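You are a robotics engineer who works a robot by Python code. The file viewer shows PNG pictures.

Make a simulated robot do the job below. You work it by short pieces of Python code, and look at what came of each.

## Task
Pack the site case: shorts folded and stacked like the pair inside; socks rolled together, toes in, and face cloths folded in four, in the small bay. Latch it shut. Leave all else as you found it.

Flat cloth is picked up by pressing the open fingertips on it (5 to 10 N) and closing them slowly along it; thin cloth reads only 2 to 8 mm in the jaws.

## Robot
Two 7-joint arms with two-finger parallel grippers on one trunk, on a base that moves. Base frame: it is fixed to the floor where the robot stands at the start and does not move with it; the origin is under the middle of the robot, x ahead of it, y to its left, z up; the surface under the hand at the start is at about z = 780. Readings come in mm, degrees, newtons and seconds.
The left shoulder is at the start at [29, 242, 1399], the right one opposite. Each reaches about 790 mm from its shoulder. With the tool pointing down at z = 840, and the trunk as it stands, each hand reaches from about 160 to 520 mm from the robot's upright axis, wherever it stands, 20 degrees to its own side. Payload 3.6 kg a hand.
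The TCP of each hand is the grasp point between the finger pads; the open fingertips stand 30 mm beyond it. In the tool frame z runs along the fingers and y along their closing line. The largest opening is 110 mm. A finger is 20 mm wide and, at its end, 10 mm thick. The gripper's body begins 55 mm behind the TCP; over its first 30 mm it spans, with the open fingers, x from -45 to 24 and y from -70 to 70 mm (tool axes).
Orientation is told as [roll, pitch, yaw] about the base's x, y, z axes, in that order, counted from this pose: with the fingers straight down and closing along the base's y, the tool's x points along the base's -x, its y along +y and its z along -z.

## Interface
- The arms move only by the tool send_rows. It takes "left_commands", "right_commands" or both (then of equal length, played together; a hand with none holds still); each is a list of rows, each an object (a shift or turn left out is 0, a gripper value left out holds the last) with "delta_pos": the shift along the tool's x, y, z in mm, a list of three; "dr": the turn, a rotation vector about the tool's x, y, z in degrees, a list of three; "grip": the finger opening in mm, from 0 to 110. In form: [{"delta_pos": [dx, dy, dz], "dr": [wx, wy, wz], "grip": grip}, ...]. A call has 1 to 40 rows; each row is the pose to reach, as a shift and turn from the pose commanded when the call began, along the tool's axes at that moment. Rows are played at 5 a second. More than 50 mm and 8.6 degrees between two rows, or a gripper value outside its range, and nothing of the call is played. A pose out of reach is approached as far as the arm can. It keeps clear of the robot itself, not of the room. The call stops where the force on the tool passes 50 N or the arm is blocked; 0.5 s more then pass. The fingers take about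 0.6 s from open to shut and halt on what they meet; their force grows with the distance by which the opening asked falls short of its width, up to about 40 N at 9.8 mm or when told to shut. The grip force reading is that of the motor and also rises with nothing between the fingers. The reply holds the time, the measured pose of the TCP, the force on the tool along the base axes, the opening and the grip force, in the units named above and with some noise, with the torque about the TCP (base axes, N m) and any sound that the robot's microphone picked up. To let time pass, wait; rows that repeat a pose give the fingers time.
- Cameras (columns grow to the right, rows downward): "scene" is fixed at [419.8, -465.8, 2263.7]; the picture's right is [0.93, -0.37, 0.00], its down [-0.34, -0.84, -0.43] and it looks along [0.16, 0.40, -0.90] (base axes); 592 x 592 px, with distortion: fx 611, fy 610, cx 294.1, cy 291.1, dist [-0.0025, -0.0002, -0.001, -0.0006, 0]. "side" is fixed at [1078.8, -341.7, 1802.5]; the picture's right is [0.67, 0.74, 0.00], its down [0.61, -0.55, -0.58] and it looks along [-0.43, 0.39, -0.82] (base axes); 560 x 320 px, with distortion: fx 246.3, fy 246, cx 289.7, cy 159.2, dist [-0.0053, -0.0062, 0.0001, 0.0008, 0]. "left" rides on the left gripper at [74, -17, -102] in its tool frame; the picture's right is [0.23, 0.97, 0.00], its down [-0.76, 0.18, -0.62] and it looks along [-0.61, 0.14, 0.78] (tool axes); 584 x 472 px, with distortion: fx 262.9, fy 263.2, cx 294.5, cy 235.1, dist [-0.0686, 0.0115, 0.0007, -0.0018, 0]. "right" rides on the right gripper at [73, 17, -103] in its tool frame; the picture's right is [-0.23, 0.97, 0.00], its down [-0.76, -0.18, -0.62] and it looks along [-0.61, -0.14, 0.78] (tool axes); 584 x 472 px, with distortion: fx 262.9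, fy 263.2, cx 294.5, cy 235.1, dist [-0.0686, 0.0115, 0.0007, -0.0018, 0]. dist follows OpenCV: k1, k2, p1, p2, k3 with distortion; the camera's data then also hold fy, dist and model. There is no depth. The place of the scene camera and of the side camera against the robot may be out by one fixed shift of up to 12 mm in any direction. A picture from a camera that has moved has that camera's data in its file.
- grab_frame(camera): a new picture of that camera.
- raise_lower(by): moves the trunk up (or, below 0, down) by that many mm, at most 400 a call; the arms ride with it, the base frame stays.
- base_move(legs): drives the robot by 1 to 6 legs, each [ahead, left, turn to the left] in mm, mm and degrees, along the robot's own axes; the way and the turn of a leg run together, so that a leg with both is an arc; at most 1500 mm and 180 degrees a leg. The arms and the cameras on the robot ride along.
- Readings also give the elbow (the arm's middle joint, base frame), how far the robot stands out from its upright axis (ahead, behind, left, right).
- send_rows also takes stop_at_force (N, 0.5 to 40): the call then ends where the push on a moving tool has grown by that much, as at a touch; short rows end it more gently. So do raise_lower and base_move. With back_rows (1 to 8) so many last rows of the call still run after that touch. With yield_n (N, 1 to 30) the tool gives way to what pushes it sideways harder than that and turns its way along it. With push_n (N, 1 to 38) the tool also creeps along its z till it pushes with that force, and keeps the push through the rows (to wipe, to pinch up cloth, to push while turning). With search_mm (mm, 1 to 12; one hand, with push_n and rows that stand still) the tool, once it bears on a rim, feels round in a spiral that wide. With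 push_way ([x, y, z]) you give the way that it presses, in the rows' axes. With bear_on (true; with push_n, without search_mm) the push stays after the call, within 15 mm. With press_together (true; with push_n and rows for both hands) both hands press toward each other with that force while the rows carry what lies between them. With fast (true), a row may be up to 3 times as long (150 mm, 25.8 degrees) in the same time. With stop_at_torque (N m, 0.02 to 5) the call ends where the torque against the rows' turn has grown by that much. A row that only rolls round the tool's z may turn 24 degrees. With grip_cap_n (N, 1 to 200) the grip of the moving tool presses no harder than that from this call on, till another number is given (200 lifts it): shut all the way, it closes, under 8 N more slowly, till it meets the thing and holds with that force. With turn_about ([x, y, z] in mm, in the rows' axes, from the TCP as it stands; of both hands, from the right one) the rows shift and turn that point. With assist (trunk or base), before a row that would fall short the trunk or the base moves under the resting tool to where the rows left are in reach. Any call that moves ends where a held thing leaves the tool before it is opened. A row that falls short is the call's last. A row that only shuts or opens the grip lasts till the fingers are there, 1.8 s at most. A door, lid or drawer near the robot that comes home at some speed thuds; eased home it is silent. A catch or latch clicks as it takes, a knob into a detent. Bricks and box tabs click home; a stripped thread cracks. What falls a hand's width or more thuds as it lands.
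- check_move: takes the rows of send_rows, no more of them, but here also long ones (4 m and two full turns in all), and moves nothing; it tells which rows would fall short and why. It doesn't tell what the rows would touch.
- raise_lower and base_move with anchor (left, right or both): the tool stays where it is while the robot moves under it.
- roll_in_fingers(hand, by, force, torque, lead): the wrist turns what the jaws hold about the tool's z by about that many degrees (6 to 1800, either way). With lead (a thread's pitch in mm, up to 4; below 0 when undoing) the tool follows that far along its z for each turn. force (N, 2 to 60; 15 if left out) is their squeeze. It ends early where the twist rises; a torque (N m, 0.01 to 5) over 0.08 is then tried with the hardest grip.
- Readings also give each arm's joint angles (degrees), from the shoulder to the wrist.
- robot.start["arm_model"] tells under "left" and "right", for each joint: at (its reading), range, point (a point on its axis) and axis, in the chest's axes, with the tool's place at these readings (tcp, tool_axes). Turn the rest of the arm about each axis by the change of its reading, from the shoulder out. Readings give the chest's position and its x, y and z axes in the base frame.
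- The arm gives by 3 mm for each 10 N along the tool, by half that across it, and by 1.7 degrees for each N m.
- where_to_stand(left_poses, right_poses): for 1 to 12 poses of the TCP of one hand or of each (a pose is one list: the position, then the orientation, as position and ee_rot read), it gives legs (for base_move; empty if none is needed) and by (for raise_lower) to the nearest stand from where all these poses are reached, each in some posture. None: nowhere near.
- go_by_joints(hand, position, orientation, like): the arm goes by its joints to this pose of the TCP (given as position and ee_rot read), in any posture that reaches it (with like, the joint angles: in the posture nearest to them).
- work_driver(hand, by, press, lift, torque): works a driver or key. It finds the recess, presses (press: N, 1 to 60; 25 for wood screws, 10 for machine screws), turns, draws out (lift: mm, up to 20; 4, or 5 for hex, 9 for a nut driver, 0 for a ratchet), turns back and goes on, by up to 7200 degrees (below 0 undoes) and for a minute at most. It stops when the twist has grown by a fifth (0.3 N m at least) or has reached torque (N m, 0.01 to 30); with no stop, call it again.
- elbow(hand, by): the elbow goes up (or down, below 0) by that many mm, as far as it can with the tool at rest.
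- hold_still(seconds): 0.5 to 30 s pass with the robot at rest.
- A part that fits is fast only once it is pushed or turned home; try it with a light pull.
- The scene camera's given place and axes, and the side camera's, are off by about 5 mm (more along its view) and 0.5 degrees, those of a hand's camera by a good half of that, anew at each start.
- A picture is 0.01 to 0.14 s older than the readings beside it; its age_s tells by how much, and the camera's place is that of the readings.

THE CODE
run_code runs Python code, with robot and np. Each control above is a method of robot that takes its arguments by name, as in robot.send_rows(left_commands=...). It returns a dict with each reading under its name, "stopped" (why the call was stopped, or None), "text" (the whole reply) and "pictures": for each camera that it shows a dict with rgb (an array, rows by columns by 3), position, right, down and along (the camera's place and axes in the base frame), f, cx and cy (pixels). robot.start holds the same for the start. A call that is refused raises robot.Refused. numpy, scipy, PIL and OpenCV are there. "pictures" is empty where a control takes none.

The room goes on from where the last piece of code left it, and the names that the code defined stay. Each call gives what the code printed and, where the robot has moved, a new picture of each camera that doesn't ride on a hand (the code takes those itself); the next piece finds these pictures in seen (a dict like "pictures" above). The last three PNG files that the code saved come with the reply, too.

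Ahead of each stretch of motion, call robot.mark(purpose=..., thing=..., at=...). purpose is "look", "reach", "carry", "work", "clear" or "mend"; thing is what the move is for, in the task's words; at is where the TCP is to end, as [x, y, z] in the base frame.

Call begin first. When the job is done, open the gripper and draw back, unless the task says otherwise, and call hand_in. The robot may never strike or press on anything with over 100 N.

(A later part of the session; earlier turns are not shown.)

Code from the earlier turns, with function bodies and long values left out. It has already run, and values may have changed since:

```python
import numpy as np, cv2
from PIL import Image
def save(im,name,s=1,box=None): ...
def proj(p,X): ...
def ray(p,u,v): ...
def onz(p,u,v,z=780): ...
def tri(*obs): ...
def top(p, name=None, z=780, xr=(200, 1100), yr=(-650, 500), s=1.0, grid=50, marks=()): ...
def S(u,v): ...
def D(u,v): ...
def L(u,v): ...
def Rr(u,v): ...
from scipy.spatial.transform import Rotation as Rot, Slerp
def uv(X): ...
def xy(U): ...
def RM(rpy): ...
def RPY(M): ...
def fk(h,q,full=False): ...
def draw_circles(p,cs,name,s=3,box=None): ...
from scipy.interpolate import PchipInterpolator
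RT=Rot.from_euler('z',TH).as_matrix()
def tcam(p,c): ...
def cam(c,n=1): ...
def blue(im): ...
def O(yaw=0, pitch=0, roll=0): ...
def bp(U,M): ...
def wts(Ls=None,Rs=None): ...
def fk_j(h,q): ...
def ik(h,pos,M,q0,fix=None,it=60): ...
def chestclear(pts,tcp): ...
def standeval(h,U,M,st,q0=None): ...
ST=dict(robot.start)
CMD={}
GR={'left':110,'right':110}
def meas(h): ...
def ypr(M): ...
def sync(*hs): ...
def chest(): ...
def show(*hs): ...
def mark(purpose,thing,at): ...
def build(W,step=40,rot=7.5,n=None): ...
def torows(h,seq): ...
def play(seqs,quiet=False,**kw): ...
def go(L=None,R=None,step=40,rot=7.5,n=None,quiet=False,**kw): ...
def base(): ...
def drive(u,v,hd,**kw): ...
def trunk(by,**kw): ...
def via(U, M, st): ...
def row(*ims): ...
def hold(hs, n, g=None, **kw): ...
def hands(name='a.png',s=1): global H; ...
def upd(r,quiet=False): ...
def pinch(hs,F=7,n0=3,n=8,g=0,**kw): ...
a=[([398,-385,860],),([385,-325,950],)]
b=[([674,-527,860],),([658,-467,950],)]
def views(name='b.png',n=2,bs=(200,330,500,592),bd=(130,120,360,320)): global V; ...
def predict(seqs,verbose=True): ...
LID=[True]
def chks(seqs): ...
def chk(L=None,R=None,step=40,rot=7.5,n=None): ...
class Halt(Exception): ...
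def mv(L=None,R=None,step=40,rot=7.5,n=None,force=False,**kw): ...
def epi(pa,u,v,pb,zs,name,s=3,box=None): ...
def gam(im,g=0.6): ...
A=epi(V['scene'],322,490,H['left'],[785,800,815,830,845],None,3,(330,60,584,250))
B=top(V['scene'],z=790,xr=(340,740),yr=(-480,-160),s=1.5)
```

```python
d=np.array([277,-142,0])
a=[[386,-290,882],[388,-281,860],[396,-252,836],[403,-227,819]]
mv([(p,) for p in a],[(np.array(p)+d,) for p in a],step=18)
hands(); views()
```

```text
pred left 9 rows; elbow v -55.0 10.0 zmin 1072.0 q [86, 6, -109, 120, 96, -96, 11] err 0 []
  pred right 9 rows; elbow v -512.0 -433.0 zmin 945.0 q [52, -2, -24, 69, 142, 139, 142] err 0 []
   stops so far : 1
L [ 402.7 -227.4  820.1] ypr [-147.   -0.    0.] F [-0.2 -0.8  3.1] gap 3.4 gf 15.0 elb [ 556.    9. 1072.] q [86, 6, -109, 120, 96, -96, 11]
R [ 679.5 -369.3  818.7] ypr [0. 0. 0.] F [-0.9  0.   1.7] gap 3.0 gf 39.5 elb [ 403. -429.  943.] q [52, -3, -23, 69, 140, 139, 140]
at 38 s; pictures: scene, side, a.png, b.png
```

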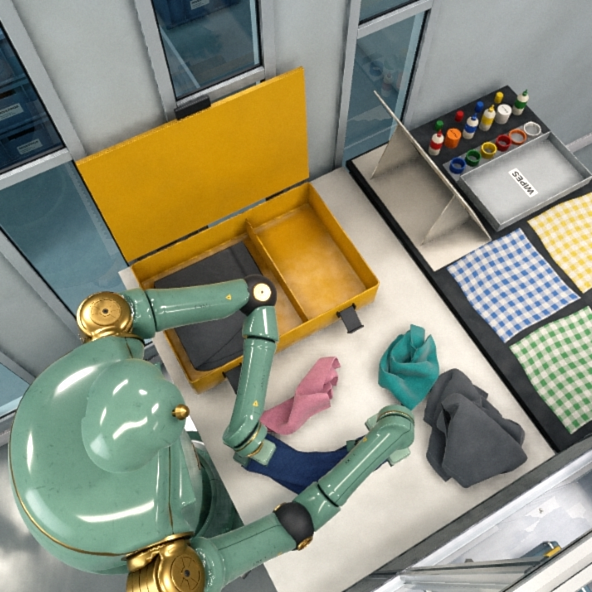

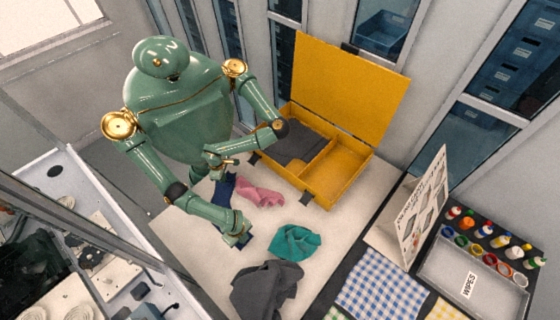

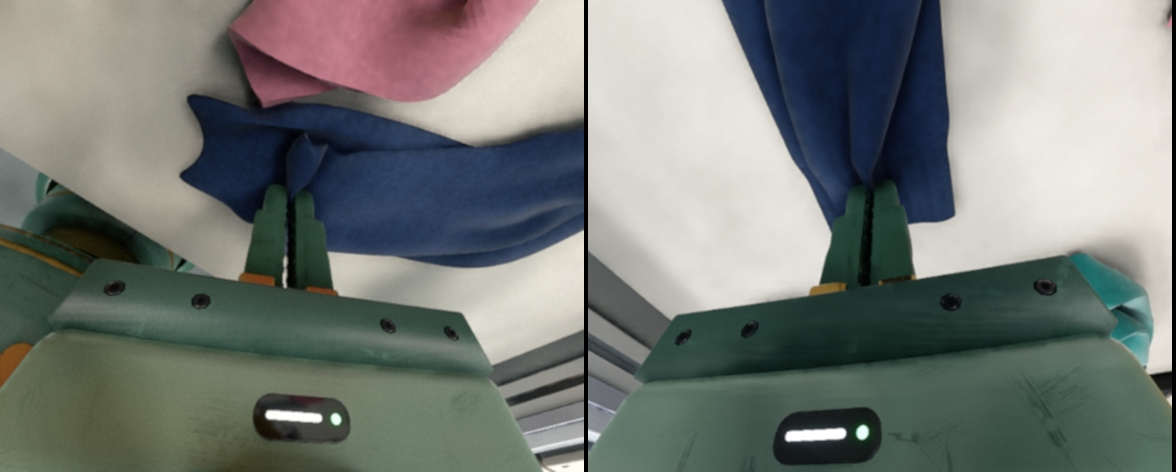

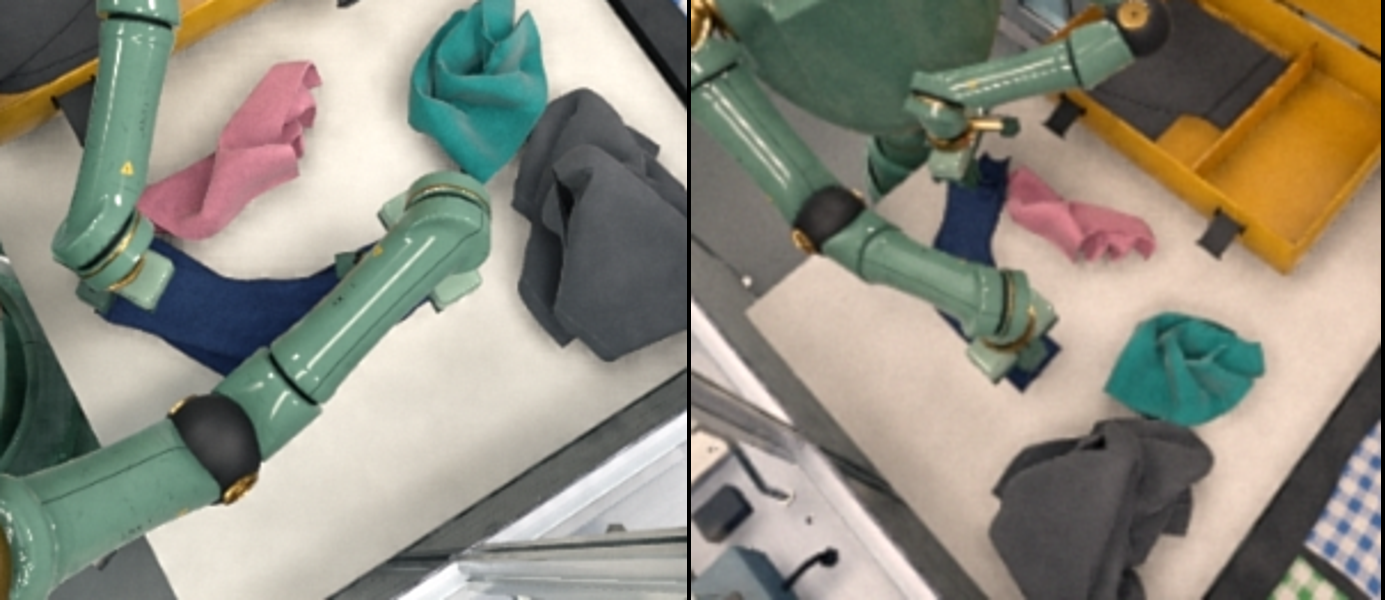

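```python
mark('clear','socks',[403,-227,850])
t0=ST['t']
mv([([403,-227,820],None,50),([403,-227,850],None,56)],[([680,-370,818],None,58),([680,-365,870],None,58)],step=25,n=[2,2]); print(ST['t']-t0)
hands(); views()
```

```text
pred left 5 rows; elbow v 8.0 10.0 zmin 1071.0 q [90, 6, -107, 122, 101, -97, 12] err 0 []
  pred right 5 rows; elbow v -449.0 -428.0 zmin 944.0 q [57, 1, -29, 73, 140, 152, 137] err 0 []
   stops so far : 1
L [ 402.6 -226.8  849.6] ypr [-147.   -0.    1.] F [-0.2 -0.1 -0.2] gap 57.0 gf 0.0 elb [ 561.    9. 1093.] q [90, 6, -106, 123, 101, -98, 13]
R [ 679.5 -365.3  869.2] ypr [-0.  0.  0.] F [ 0.   0.1 -0.2] gap 57.8 gf 0.0 elb [ 419. -448.  963.] q [57, 0, -28, 73, 139, 153, 136]
1.7999999999999972
at 39 s; pictures: scene, side, a.png, b.png
```

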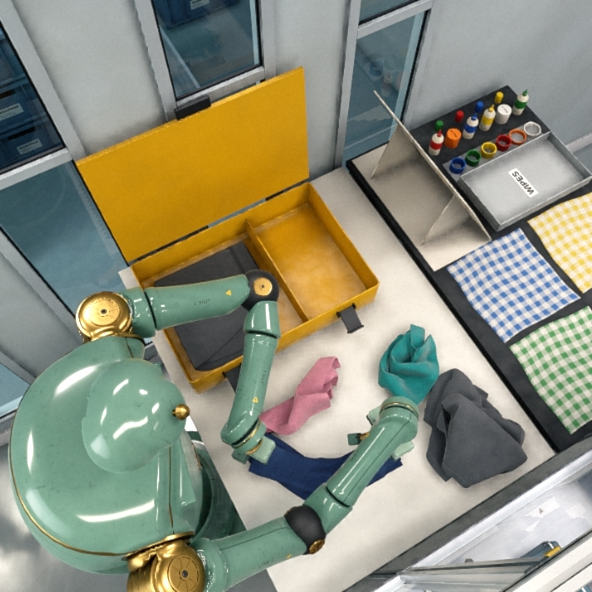

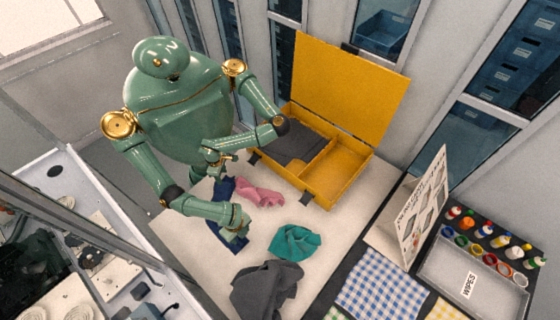

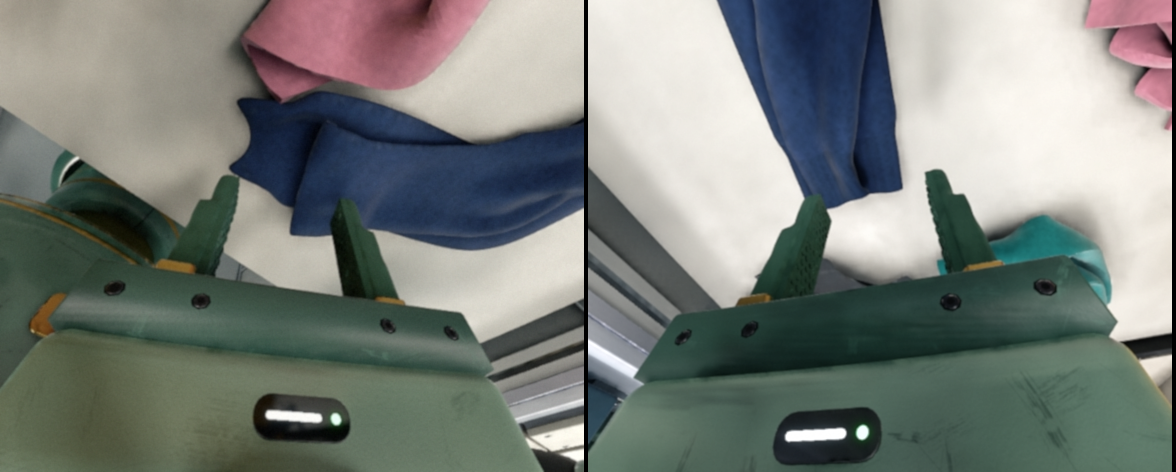

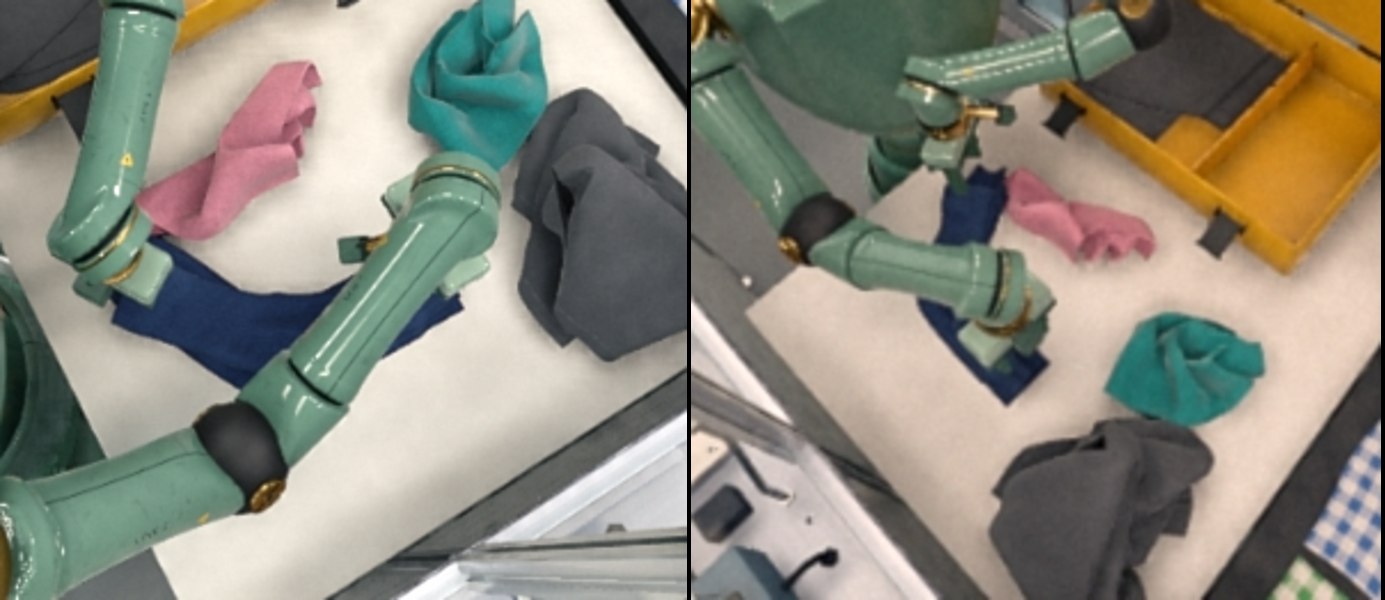

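```python
A=top(H['left'],z=787,xr=(330,600),yr=(-450,-140),s=2.4)
B=top(H['right'],z=787,xr=(520,760),yr=(-470,-290),s=2.4)
save(gam(row(A,B),0.7),'a.png')
save(gam(H['left']['rgb'],0.6),'b.png',3,(200,60,584,280))
```

```text
at 39 s; pictures: a.png, b.png
```

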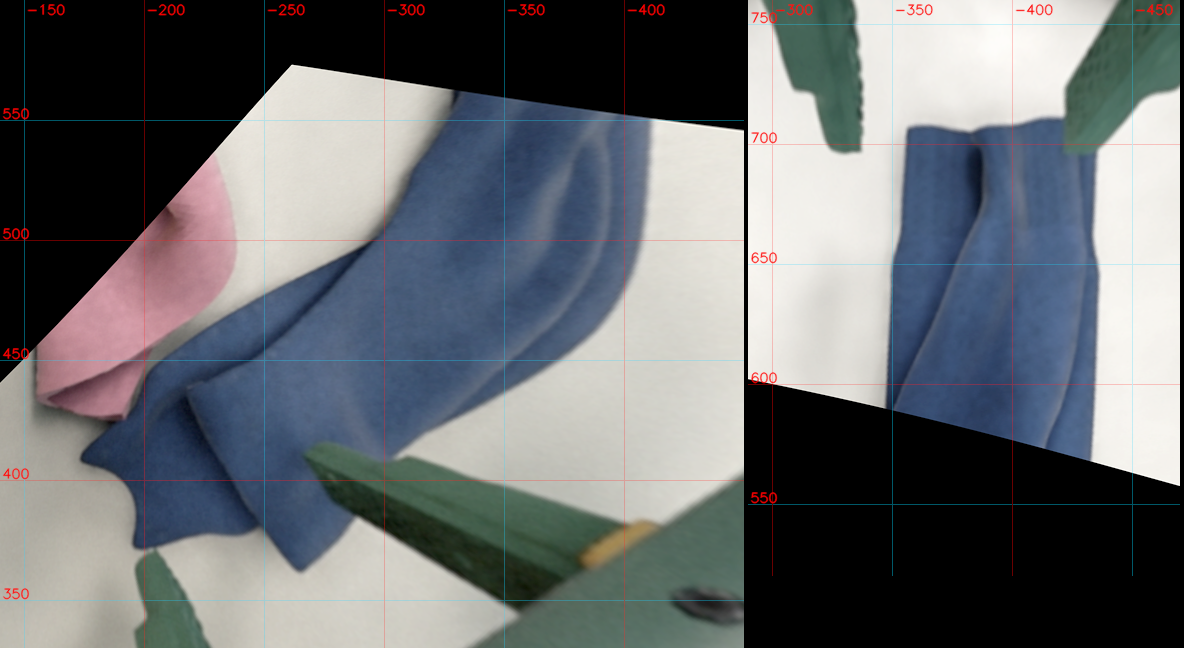

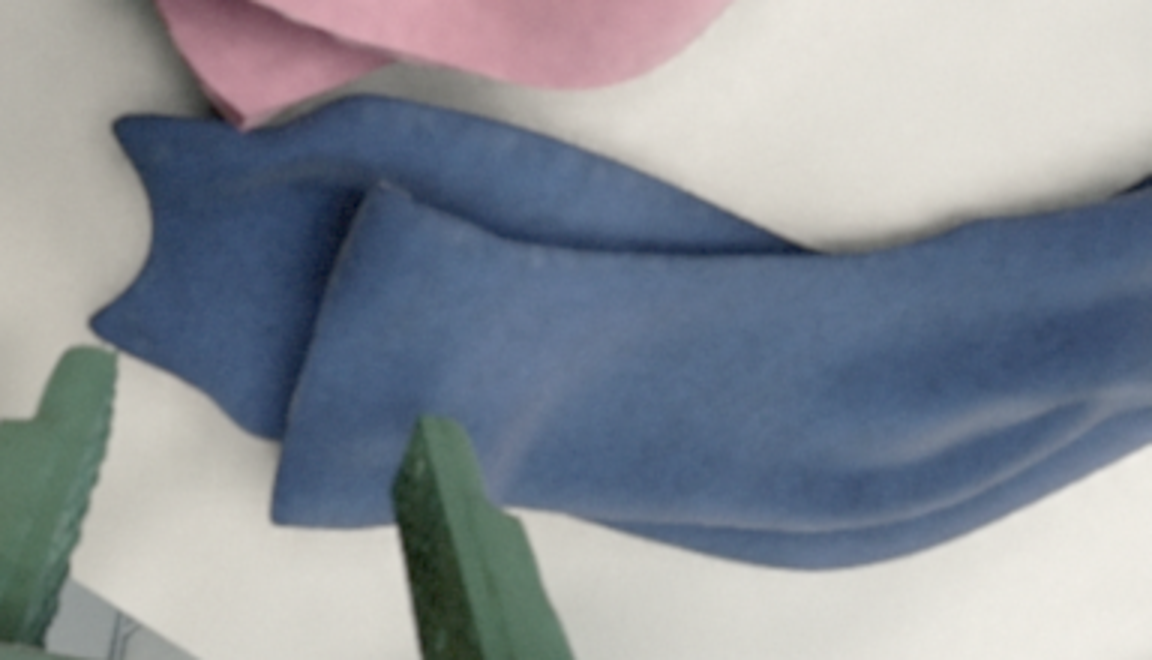

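```python
def RO(h,bear,tilt,flip=False):
    # closing axis along the rolling direction 'bear'; tilt>0: wrist leans ahead (the held thing is rolled forward)
    yaw=bear-90 if (h=='left')!=flip else bear+90
    ax=np.array([-np.sin(np.radians(bear)),np.cos(np.radians(bear)),0])
    return Rot.from_rotvec(ax*np.radians(tilt)).as_matrix()@O(yaw)
def TIP(P,M,a=30): return np.array(P,float)-a*M[:,2]
def scan(h,P,bear,flip=False,ch=None):
    c,Rc=ch or chest(); q=np.array(ST[h+'_joint angles'],float)
    p0,M0=CMD[h]; M1=RO(h,bear,0,flip); P1=TIP(P,M1)
    sl=Slerp([0,1],Rot.from_matrix([M0,M1]))
    for s in np.linspace(0,1,15): q,e,pts=ik(h,Rc.T@(p0+(P1-p0)*s-c),Rc.T@sl(s).as_matrix(),q,it=25)
    if e>3: return 'no %d'%e
    out=[]
    for sg in (-1,1):
        qq=q.copy(); last=None
        for t in range(0,80,5):
            M=RO(h,bear,sg*t,flip); qq,e,pts=ik(h,Rc.T@(TIP(P,M)-c),Rc.T@M,qq,it=25)
            el=c+Rc@pts[3]; cc=chestclear(pts,None)
            why='ik' if e>3 else 'chest' if cc<12 else 'wall' if el[1]<-538 else 'low' if el[2]<860 else None
            if why: break
            last=(sg*t,el.round().astype(int).tolist())
        out.append((last,why))
    return out
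for P,b in [([400,-225,795],-57),([440,-280,797],-57),([480,-330,800],-45),([520,-360,802],-25),([570,-380,803],-5),([650,-390,805],0)]:
    print(P,b)
    for h,f in (('left',False),('right',False),('right',True)): print('   ',h,f,scan(h,P,b,f))
```

```text
[400, -225, 795] -57
    left False [((-15, [554, 41, 1053]), 'chest'), ((50, [508, -112, 1074]), 'ik')]
    right False [((-10, [389, -472, 935]), 'ik'), ((25, [260, -475, 861]), 'low')]
    right True no 1122
[440, -280, 797] -57
    left False [((-40, [533, 69, 1006]), 'chest'), ((40, [494, -131, 1074]), 'ik')]
    right False [((-25, [428, -489, 988]), 'ik'), ((30, [265, -492, 866]), 'ik')]
    right True no 1148
[480, -330, 800] -45
    left False [((-60, [524, 16, 996]), 'chest'), ((25, [502, -119, 1074]), 'ik')]
    right False [(None, 'wall'), (None, 'wall')]
    right True no 361
[520, -360, 802] -25
    left False [((-75, [494, -92, 1016]), None), ((20, [498, -124, 1071]), 'ik')]
    right False [(None, 'wall'), (None, 'wall')]
    right True no 200
[570, -380, 803] -5
    left False [((-50, [498, -130, 1085]), 'ik'), ((10, [503, -119, 1077]), 'ik')]
    right False [(None, 'wall'), (None, 'wall')]
    right True no 76
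[650, -390, 805] 0
    left False no 94
    right False [((-40, [259, -486, 863]), 'low'), ((25, [460, -444, 1031]), 'ik')]
    right True no 110
at 39 s; pictures: none, as the robot has not moved
```

```python
mark('reach','socks',[398.6,-205.6,814])
M=RO('left',-62,0)
mv([([400,-209,838],M,32),([398.6,-205.6,817],M,32)],[([690,-395,890],O(0,10),58),([700,-420,905],O(0,20),58)],step=25)
t0=ST['t']; mark('work','socks',[398.6,-205.6,814])
pinch(['left'],F=6,n0=3,n=3); print(ST['t']-t0)
hands()
```

```text
pred left 4 rows; elbow v 19.0 30.0 zmin 1065.0 q [85, 9, -110, 124, 94, -97, 7] err 0 []
  pred right 4 rows; elbow v -460.0 -455.0 zmin 933.0 q [49, 2, -16, 90, 140, 137, 137] err 0 []
   stops so far : 1
L [ 397.9 -205.9  816.8] ypr [-152.    0.   -0.] F [-0.1  0.1  0.1] gap 31.9 gf 0.0 elb [ 557.   28. 1067.] q [85, 9, -110, 124, 95, -96, 7]
R [ 699.9 -420.3  904.3] ypr [ 0. 20. -0.] F [-0.4 -0.7 -0.2] gap 57.8 gf 0.1 elb [ 390. -459.  933.] q [50, 2, -17, 90, 140, 136, 138]
   stops so far : 1
L [ 398.2 -206.3  815.2] ypr [-152.    0.    0.] F [-0.2  0.5  6.7] gap 2.7 gf 33.3 elb [ 556.   30. 1066.] q [85, 9, -110, 124, 94, -96, 7]
2.4000000000000057
at 43 s; pictures: scene, side, a.png
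```

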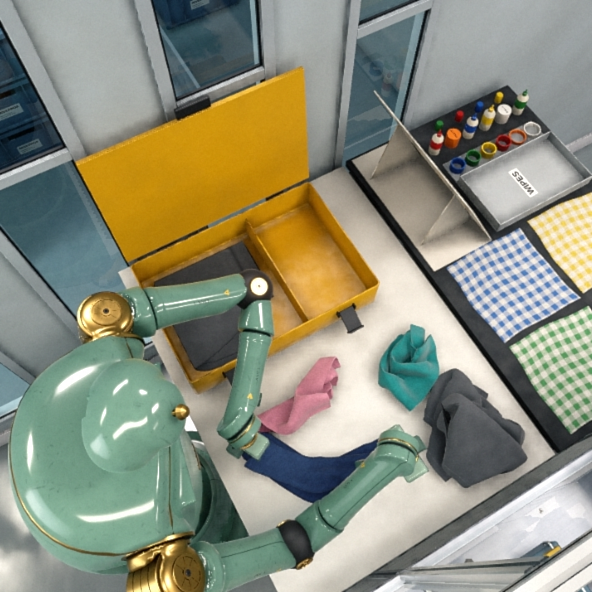

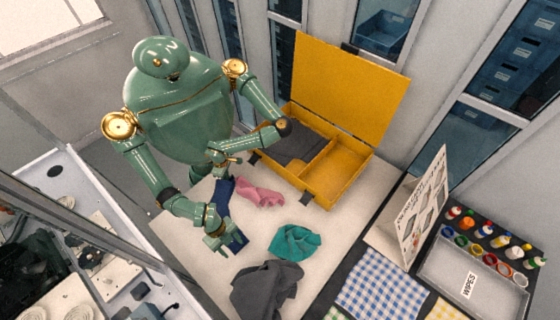

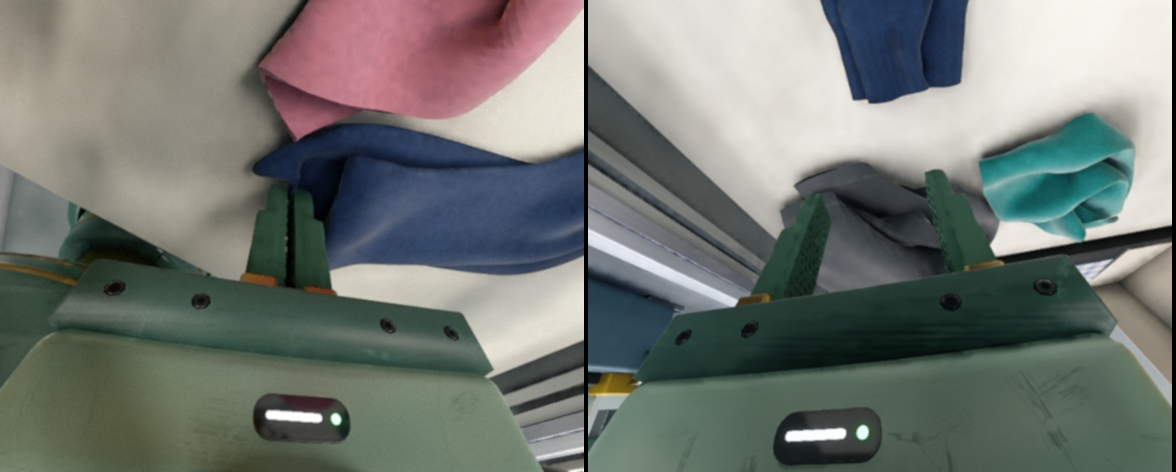

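```python
def dirv(b): return np.array([np.cos(np.radians(b)),np.sin(np.radians(b)),0])
def wp(P,b,t,g=None,h='left',a=30): M=RO(h,b,t); return (TIP(P,M,a),M,g)
P0=np.array([398.4,-206,0]); d=dirv(-58); Z=np.array([0,0,1.])
w=[wp(P0+d*8+Z*805,-61,10),wp(P0+d*35+Z*820,-59,28),wp(P0+d*64+Z*806,-58,45)]
mark('work','socks',w[-1][0])
mv(w,step=15)
def lh(name='a.png',box=(130,20,584,300),s=2.5,h='left'):
    H[h]=cam(h,2); save(gam(H[h]['rgb'],0.65),name,s,box)
lh(); views()
```

```text
pred left 8 rows; elbow v -130.0 14.0 zmin 1080.0 q [88, -23, -118, 57, 164, -129, -12] err 1 []
  check: left hand would fall short: row 7, 8 (row 7: the arm would meet the other arm; short by 4.0 mm and 2.0 degrees; the last pose is in reach with the trunk moved by -100.0 mm; with assist the robot looks for a place from which the rows are in reach)
Traceback (most recent call last):
  File "code26", line 7, in <module>
    mv(w,step=15)
    ~~^^^^^^^^^^^
  File "code19", line 37, in mv
    if not chks(seqs) and not force: raise Halt('not moved')
                                     ^^^^^^^^^^^^^^^^^^^^^^^
Halt: not moved
at 43 s; pictures: scene, side
```

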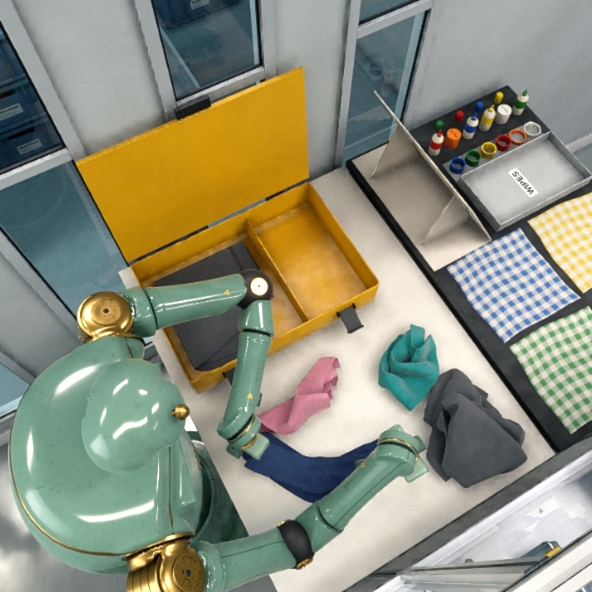

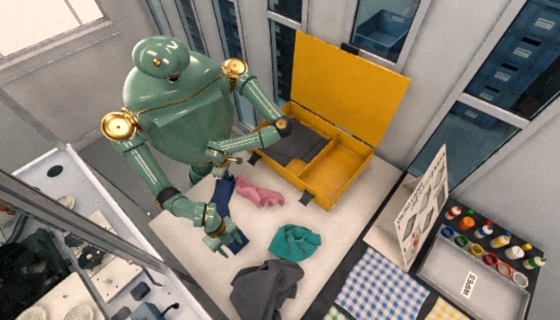

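```python
def chest_at(u,v,hd,cx=66,cz=1159,bow=10):
    Rz=Rot.from_euler('z',hd,degrees=True).as_matrix()
    return np.array([u,v,0])+Rz@[cx,0,cz], Rz@Rot.from_euler('y',bow,degrees=True).as_matrix()
for st in [(132,-163,-35),(132,-240,-25),(140,-250,-35)]:
    print(st)
    for P,b in [([430,-260,797],-57),([480,-330,800],-45),([520,-360,802],-25),([570,-380,803],-5),([630,-385,805],0)]:
        print('  ',P,b,scan('left',P,b,False,chest_at(*st)))
for w in ([([560,-490,900],O(0,45)),([400,-510,880],O(0,40))],[([560,-490,900],O(0,45)),([360,-510,850],O(0,30)),([260,-490,760],O(0,20))]):
    print(chk(R=w))
```

```text
(132, -163, -35)
   [430, -260, 797] -57 [((-20, [637, -59, 1064]), 'ik'), ((55, [597, -174, 1075]), 'ik')]
   [480, -330, 800] -45 [((-50, [613, -96, 1025]), 'chest'), ((45, [596, -177, 1076]), 'ik')]
   [520, -360, 802] -25 [((-70, [560, -208, 1045]), 'ik'), ((50, [585, -173, 1041]), 'ik')]
   [570, -380, 803] -5 [((-75, [502, -275, 1096]), None), ((55, [553, -212, 1038]), 'ik')]
   [630, -385, 805] 0 [((-75, [538, -247, 1086]), None), ((40, [592, -174, 1061]), 'ik')]
(132, -240, -25)
   [430, -260, 797] -57 [((-10, [614, -33, 1077]), 'ik'), ((55, [591, -180, 1085]), 'ik')]
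   [480, -330, 800] -45 [((-45, [595, -52, 1024]), 'chest'), ((45, [590, -181, 1085]), 'ik')]
   [520, -360, 802] -25 [((-60, [580, -150, 1025]), 'chest'), ((45, [591, -168, 1070]), 'ik')]
   [570, -380, 803] -5 [((-75, [518, -282, 1088]), None), ((55, [557, -203, 1026]), 'ik')]
   [630, -385, 805] 0 [((-75, [549, -246, 1079]), None), ((40, [582, -184, 1063]), 'ik')]
(140, -250, -35)
   [430, -260, 797] -57 no 26
   [480, -330, 800] -45 [((-20, [654, -117, 1088]), 'ik'), ((50, [637, -204, 1091]), 'ik')]
   [520, -360, 802] -25 [((-45, [631, -207, 1071]), 'chest'), ((50, [642, -177, 1078]), 'ik')]
   [570, -380, 803] -5 [((-65, [557, -331, 1116]), 'ik'), ((50, [645, -149, 1067]), 'ik')]
   [630, -385, 805] 0 [((-75, [574, -310, 1094]), None), ((50, [634, -168, 1045]), 'ik')]
  pred right 9 rows; elbow v -476.0 -347.0 zmin 845.0 q [-11, -13, 30, 144, 164, 121, 108] err 88 []
  check: right hand would fall short: row 7, 8, 9 (row 7: joint 4 at its end (1 is at the shoulder); short by 33.0 mm and 1.0 degrees; the last pose is in reach with the trunk moved by 100.0 mm; with assist the robot looks for a place from which the rows are in reach)
False
  pred right 14 rows; elbow v -476.0 -278.0 zmin 846.0 q [-34, -23, 35, 144, 164, 102, 98] err 86 []
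  check: right hand would fall short: row 7, 8, 9, 10, 11, 12, 13, 14 (row 7: joint 4 at its end (1 is at the shoulder); short by 34.0 mm and 2.0 degrees; the last pose is in reach with the trunk moved by 50.0 mm; with assist the robot looks for a place from which the rows are in reach)
False
at 43 s; pictures: scene, side
```

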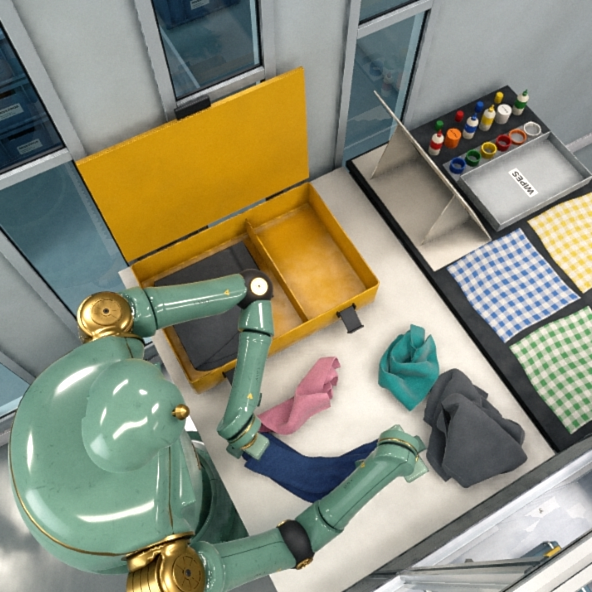

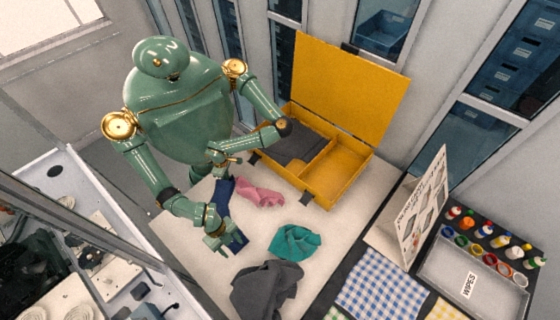

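```python
def jpose(h,q):
    c,Rc=chest(); p,R,pts,J=fk_j(h,q); return c+Rc@p, Rc@R, (c+pts@Rc.T)
def jpath(h,qs,g=None,step=45,rot=8):
    qs=np.array([ST[h+'_joint angles']]+list(qs),float); f=PchipInterpolator(np.arange(len(qs)),qs)
    tt=np.linspace(0,len(qs)-1,300*len(qs)); p0,M0,_=jpose(h,qs[0]); off=CMD[h][0]-p0
    seq=[]; lp,lM=p0,M0; Q=[]
    for t in tt[1:]:
        p,M,pts=jpose(h,f(t))
        if np.linalg.norm(p-lp)>step-2 or np.degrees(Rot.from_matrix(M@lM.T).magnitude())>rot-0.5 or t==tt[-1]:
            seq.append((p+off,M,GR[h] if g is None else g)); lp,lM=p,M; Q.append(pts)
    return seq,np.array(Q)
print('wall behind',onz(V['side'],100,135,0).round(),onz(V['side'],160,97,0).round())
qs=[[15,3,0,128,140,100,138],[-35,5,8,138,140,75,138],[-52,6,8,120,140,90,138],[-25,8,5,55,140,70,138]]
seq,Q=jpath('right',qs)
for (p,M,g),pts in list(zip(seq,Q))[::2]: print((p+30*M[:,2]).round(),ypr(M).round(),'el',pts[3].round(),'wr',pts[5].round())
print(len(seq),chks({'right':seq}))
```

```text
wall behind [-1386.  -495.     0.] [-1424.   194.     0.]
[ 711. -435.  891.] [ 1. 27. -2.] el [ 374. -458.  919.] wr [ 609. -429. 1086.]
[ 690. -481.  911.] [  4.  41. -10.] el [ 326. -454.  885.] wr [ 545. -452. 1075.]
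[ 627. -537.  896.] [  9.  46. -24.] el [ 245. -444.  853.] wr [ 468. -472. 1035.]
[ 559. -567.  846.] [ 13.  41. -33.] el [ 166. -435.  844.] wr [ 413. -479.  987.]
[ 485. -584.  800.] [ 17.  32. -38.] el [  88. -425.  855.] wr [ 357. -481.  947.]
[ 403. -591.  762.] [ 19.  22. -40.] el [  15. -417.  886.] wr [ 296. -479.  919.]
[ 320. -585.  726.] [ 19.  11. -36.] el [ -39. -411.  926.] wr [ 242. -474.  900.]
[ 238. -571.  683.] [ 15.   1. -29.] el [ -65. -408.  954.] wr [ 207. -471.  876.]
[ 152. -557.  648.] [ 10. -10. -22.] el [ -81. -406.  974.] wr [ 173. -470.  849.]
[  65. -545.  620.] [  7. -23. -17.] el [ -89. -407.  985.] wr [ 136. -471.  814.]
[  -7. -547.  567.] [ 10. -34. -13.] el [ -75. -412.  966.] wr [ 101. -477.  745.]
[ -54. -556.  497.] [ 18. -43.  -6.] el [ -29. -424.  918.] wr [  79. -486.  657.]
  pred right 24 rows; elbow v -471.0 -440.0 zmin 848.0 q [-25, 12, -3, 55, 145, 72, 142] err 0 ['hand-table', 'hand-wall']
24 False
at 43 s; pictures: scene, side
```

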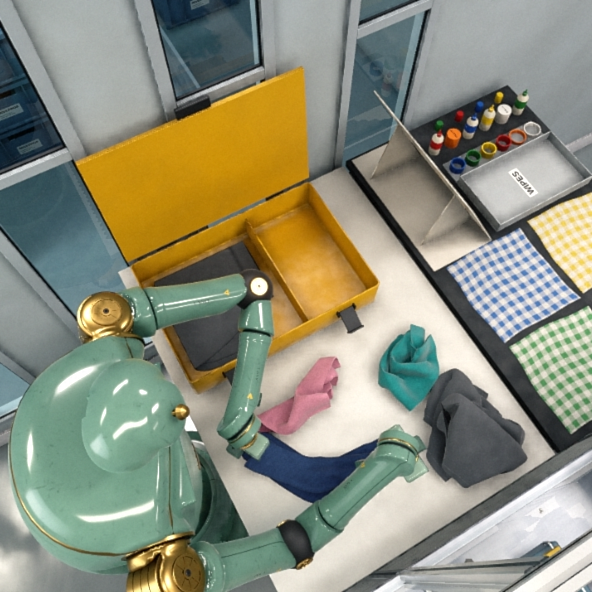

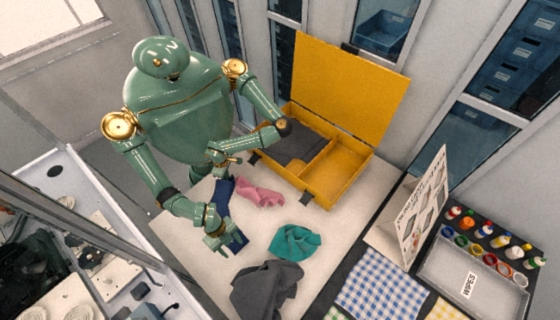

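```python
w=[wp(P0+d*8+Z*805,-61,8),wp(P0+d*35+Z*820,-59,20),wp(P0+d*66+Z*805,-58,31)]
mark('work','socks',w[-1][0])
mv(w,step=15)
def lh(name='a.png',box=(130,20,584,300),s=2.5,h='left'):
    H[h]=cam(h,2); save(gam(H[h]['rgb'],0.65),name,s,box)
lh(); views()
```

```text
pred left 8 rows; elbow v -89.0 17.0 zmin 1079.0 q [90, -13, -111, 77, 143, -114, -11] err 0 []
   stops so far : 1
L [ 441.6 -274.6  829.1] ypr [-148.    0.  -31.] F [-0.1 -0.2  1.5] gap 2.3 gf 32.7 elb [ 527.  -89. 1093.] q [90, -13, -111, 77, 143, -114, -11]
at 46 s; pictures: scene, side, a.png, b.png
```

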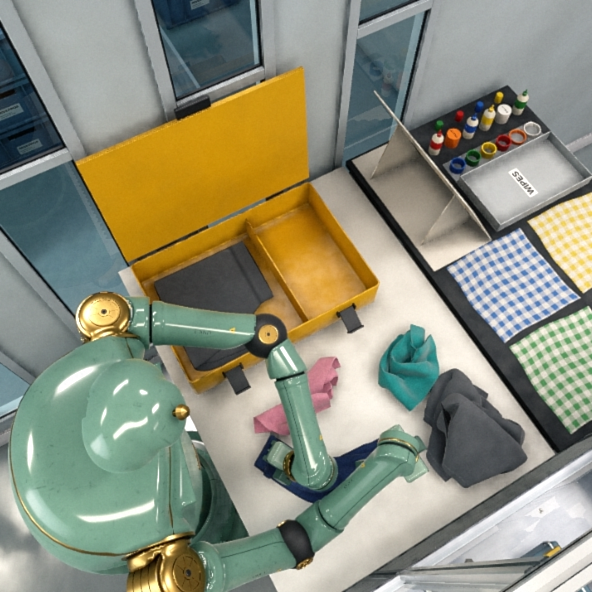

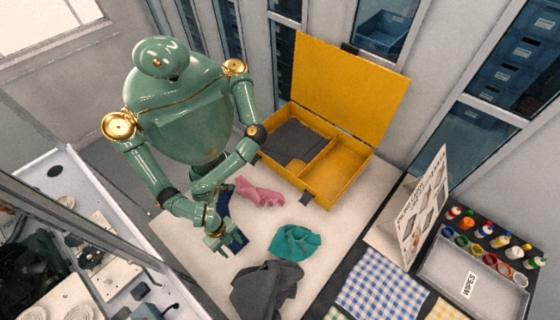

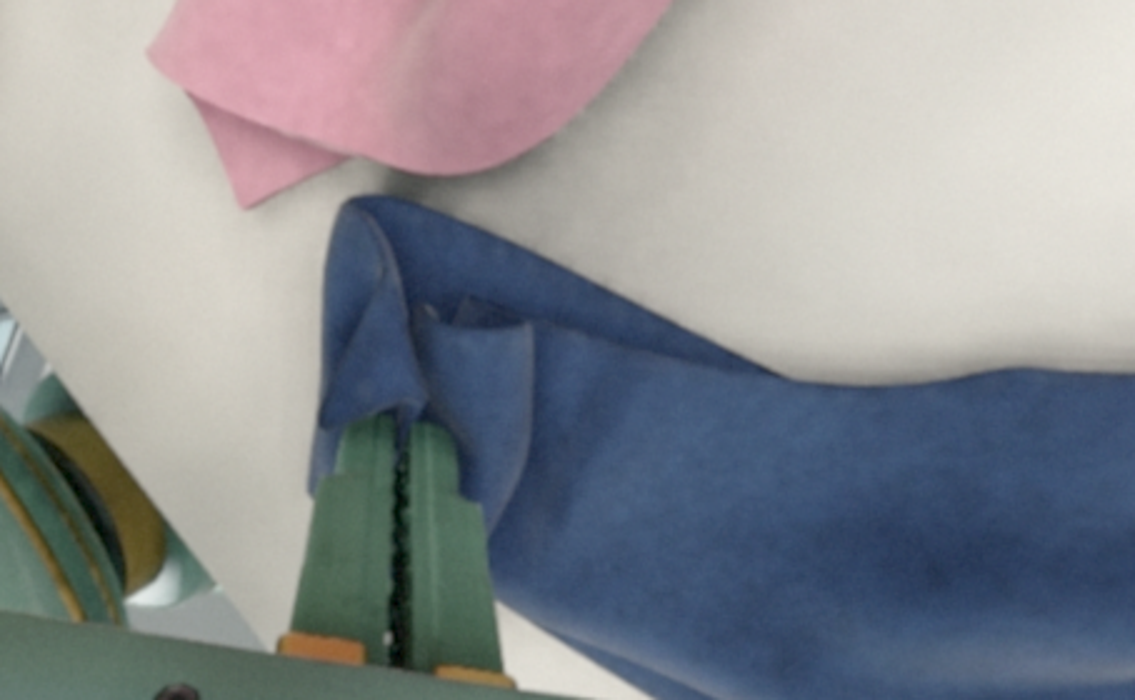

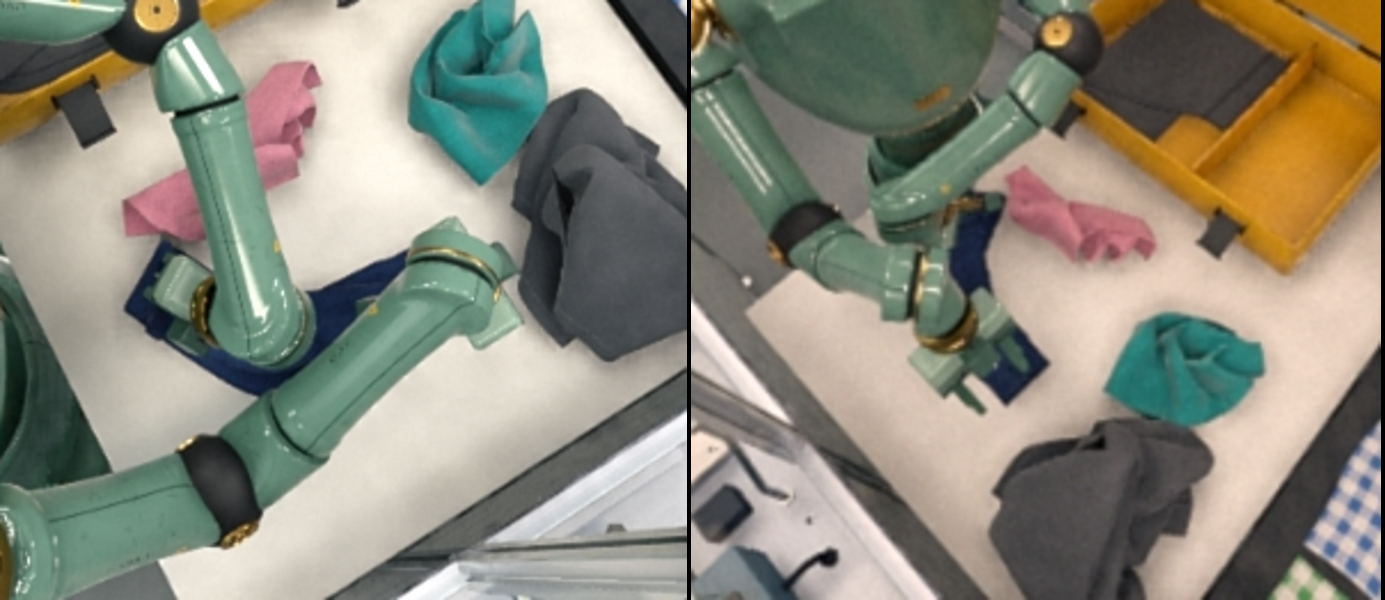

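```python
w=[wp(P0+d*68+Z*810,-58,31,14),wp(P0+d*72+Z*835,-58,20,30),wp(P0+d*60+Z*850,-58,5,56)]
mark('clear','socks',w[-1][0])
mv(w,step=20,n=[2,2,2])
lh(); save(gam(top(H['left'],z=795,xr=(330,560),yr=(-420,-160),s=3),0.65),'b.png')
```

```text
pred left 6 rows; elbow v -90.0 -17.0 zmin 1095.0 q [96, 1, -103, 111, 116, -97, 2] err 0 []
   stops so far : 1
L [ 431.5 -259.5  877.9] ypr [-148.   -0.   -5.] F [-0.1  0.   0. ] gap 56.2 gf 0.1 elb [ 560.  -17. 1127.] q [96, 1, -104, 111, 115, -98, 2]
at 47 s; pictures: scene, side, a.png, b.png
```

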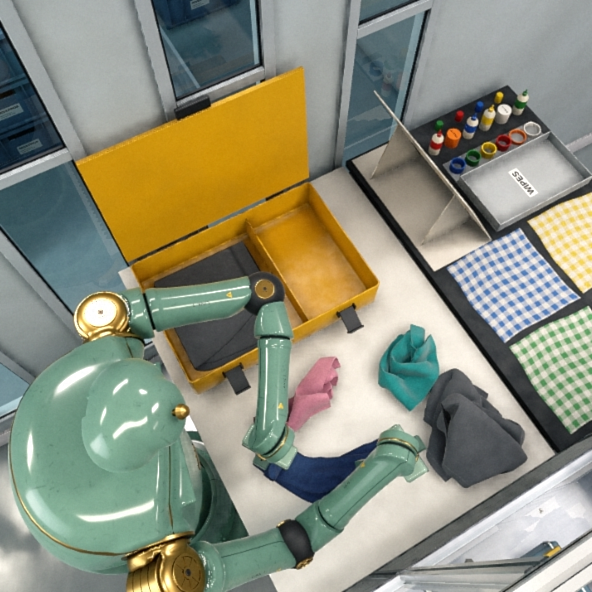

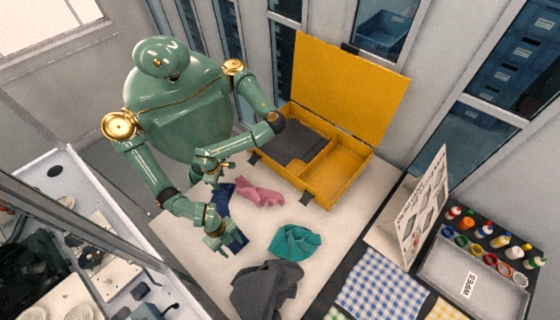

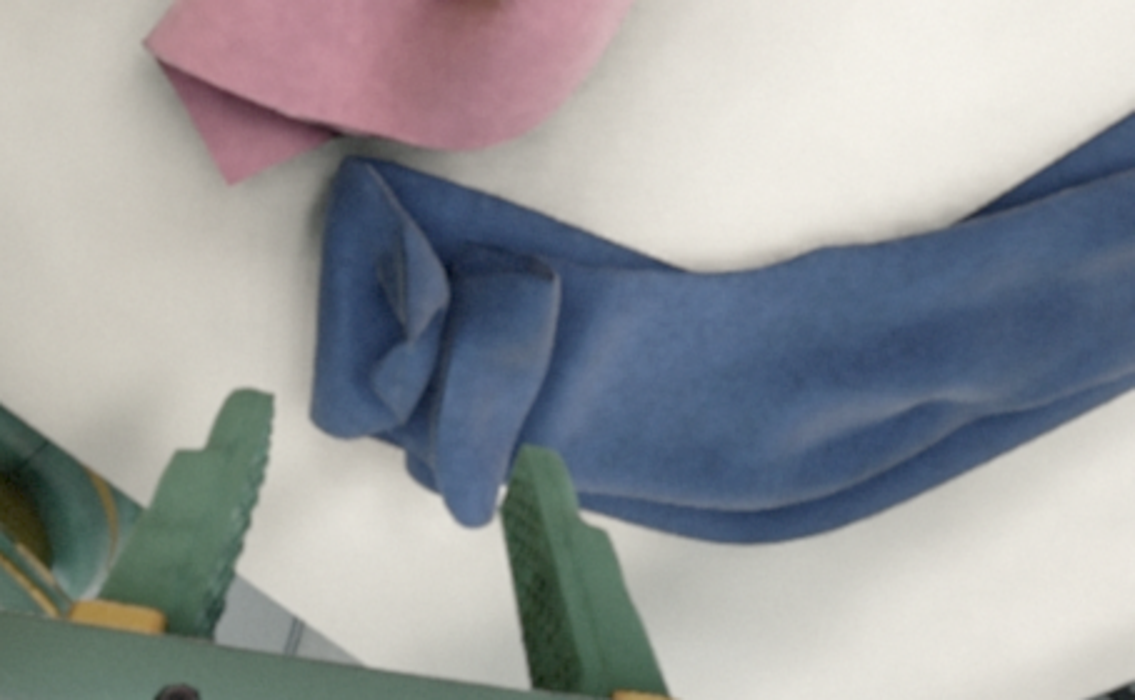

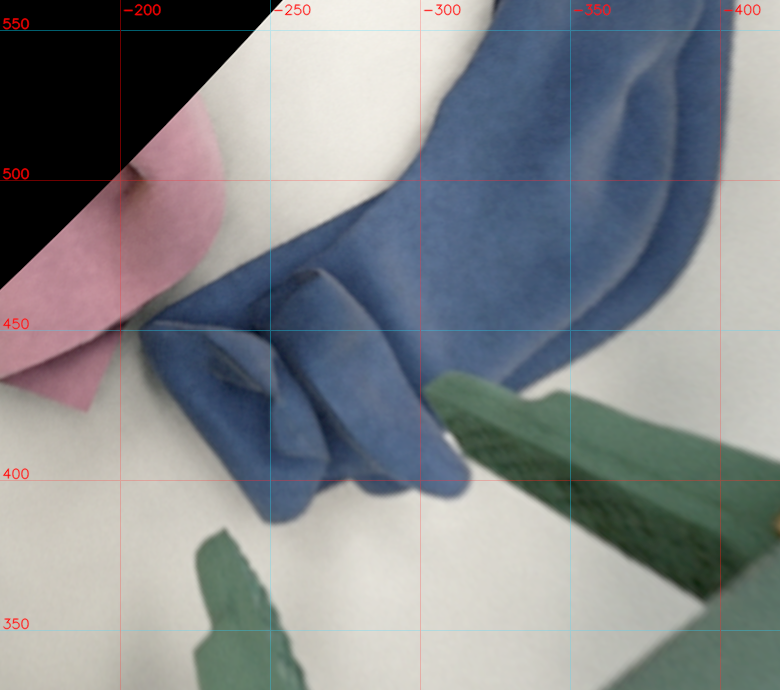

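```python
mark('clear','socks',[431,-259,958])
trunk(80)
def WP(Wr,M,g=None): return (np.array(Wr,float)+190*M[:,2],M,g)
w=[WP([450,-445,1090],O(0,35)),WP([300,-455,1025],O(0,25)),WP([215,-460,985],O(0,8)),WP([140,-450,800],O(0,10))]
print(chk(R=w))
for st in [(132,-163,-35),(140,-200,-33),(150,-230,-30)]:
    print(st)
    c,Rc=chest(); cx=np.linalg.norm(c[:2]-base()[:2]); bow=np.degrees(np.arcsin(-Rc[2,0]))
    for P,b in [([430,-260,797],-57),([480,-330,800],-45),([520,-360,802],-25),([570,-380,803],-5),([630,-385,805],0)]:
        print('  ',P,b,scan('left',P,b,False,chest_at(*st,cx,c[2],bow)))
```

```text
stops so far : 1
chest [ 174. -171. 1239.] bow 6.1 [-353.0, 410.0]
L [ 431.6 -259.3  956.7] ypr [-148.   -0.   -5.] F [ 0.2 -0.1  0.1] gap 56.2 gf 0.0 elb [ 536.  -20. 1247.] q [100, 0, -110, 107, 118, -86, -7]
R [ 700.4 -420.   982.6] ypr [ 0. 20. -0.] F [-0.2 -0.6 -0.4] gap 57.8 gf 0.1 elb [ 380. -438. 1026.] q [48, -2, -12, 82, 139, 131, 137]
  pred right 19 rows; elbow v -475.0 -352.0 zmin 924.0 q [-40, 17, -10, 98, 164, 46, 172] err 58 []
  check: right hand would fall short: row 15, 16, 17, 18, 19 (row 15: the arm would meet the robot's body; short by 11.0 mm and 0.0 degrees; another posture of the arm reaches the last pose; with assist the robot looks for a place from which the rows are in reach)
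False
(132, -163, -35)
   [430, -260, 797] -57 [((-35, [598, -35, 1094]), 'chest'), ((55, [536, -192, 1112]), 'ik')]
   [480, -330, 800] -45 [((-75, [540, -74, 1025]), None), ((50, [465, -233, 1084]), 'ik')]
   [520, -360, 802] -25 [((-75, [512, -175, 1060]), None), ((40, [534, -191, 1107]), 'ik')]
   [570, -380, 803] -5 [((-75, [474, -233, 1092]), None), ((35, [548, -176, 1110]), 'ik')]
   [630, -385, 805] 0 [((-75, [484, -228, 1096]), None), ((25, [541, -190, 1118]), 'ik')]
(140, -200, -33)
   [430, -260, 797] -57 [((-30, [605, -41, 1100]), 'chest'), ((60, [546, -203, 1098]), 'ik')]
   [480, -330, 800] -45 [((-75, [545, -74, 1019]), None), ((55, [500, -235, 1078]), 'ik')]
   [520, -360, 802] -25 [((-75, [527, -168, 1042]), None), ((45, [551, -202, 1105]), 'ik')]
   [570, -380, 803] -5 [((-75, [493, -250, 1091]), None), ((40, [566, -181, 1107]), 'ik')]
   [630, -385, 805] 0 [((-75, [506, -246, 1100]), None), ((30, [569, -185, 1118]), 'ik')]
(150, -230, -30)
   [430, -260, 797] -57 [((-25, [609, -45, 1107]), 'chest'), ((60, [559, -218, 1113]), 'ik')]
   [480, -330, 800] -45 [((-45, [594, -88, 1082]), 'chest'), ((60, [491, -254, 1065]), 'ik')]
   [520, -360, 802] -25 [((-75, [533, -159, 1030]), None), ((50, [549, -216, 1093]), 'ik')]
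   [570, -380, 803] -5 [((-75, [506, -257, 1086]), None), ((45, [566, -196, 1099]), 'ik')]
   [630, -385, 805] 0 [((-75, [520, -254, 1099]), None), ((35, [567, -205, 1110]), 'ik')]
at 49 s; pictures: scene, side
```

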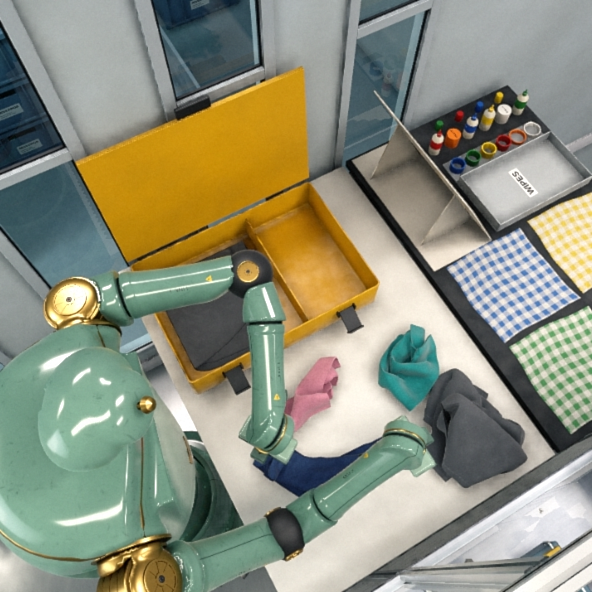

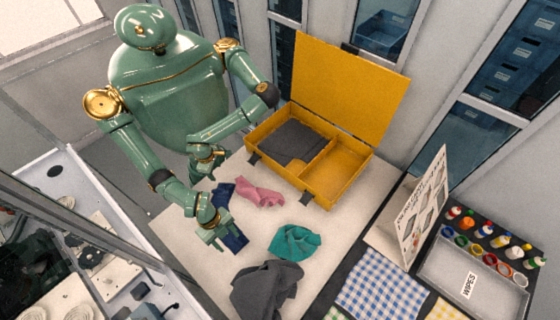

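```python
cands=[[WP([450,-450,1090],O(5,30)),WP([300,-475,1025],O(10,15)),WP([200,-490,975],O(15,-5))],
 [WP([450,-450,1090],O(5,25)),WP([300,-485,1030],O(10,5)),WP([200,-495,975],O(15,-15))],
 [WP([450,-450,1090],O(5,25)),WP([300,-485,1030],O(10,5,8)),WP([190,-495,940],O(15,-15,10))],
 [WP([450,-450,1090],O(5,20)),WP([310,-480,1040],O(10,0,8)),WP([200,-490,960],O(10,-20,10))]]
for w in cands: print(chk(R=w),w[-1][0].round())
```

```text
pred right 16 rows; elbow v -457.0 -441.0 zmin 927.0 q [-46, 12, 10, 136, 158, 109, 122] err 0 []
True [ 184. -494.  786.]
  pred right 16 rows; elbow v -492.0 -449.0 zmin 931.0 q [-47, 18, 8, 136, 152, 121, 121] err 0 []
True [ 152. -508.  791.]
  pred right 16 rows; elbow v -488.0 -443.0 zmin 931.0 q [-46, 12, 9, 129, 159, 118, 117] err 0 []
True [ 135. -476.  759.]
  pred right 17 rows; elbow v -514.0 -449.0 zmin 936.0 q [-46, 16, 7, 133, 154, 130, 121] err 0 []
True [ 131. -469.  784.]
at 49 s; pictures: scene, side
```

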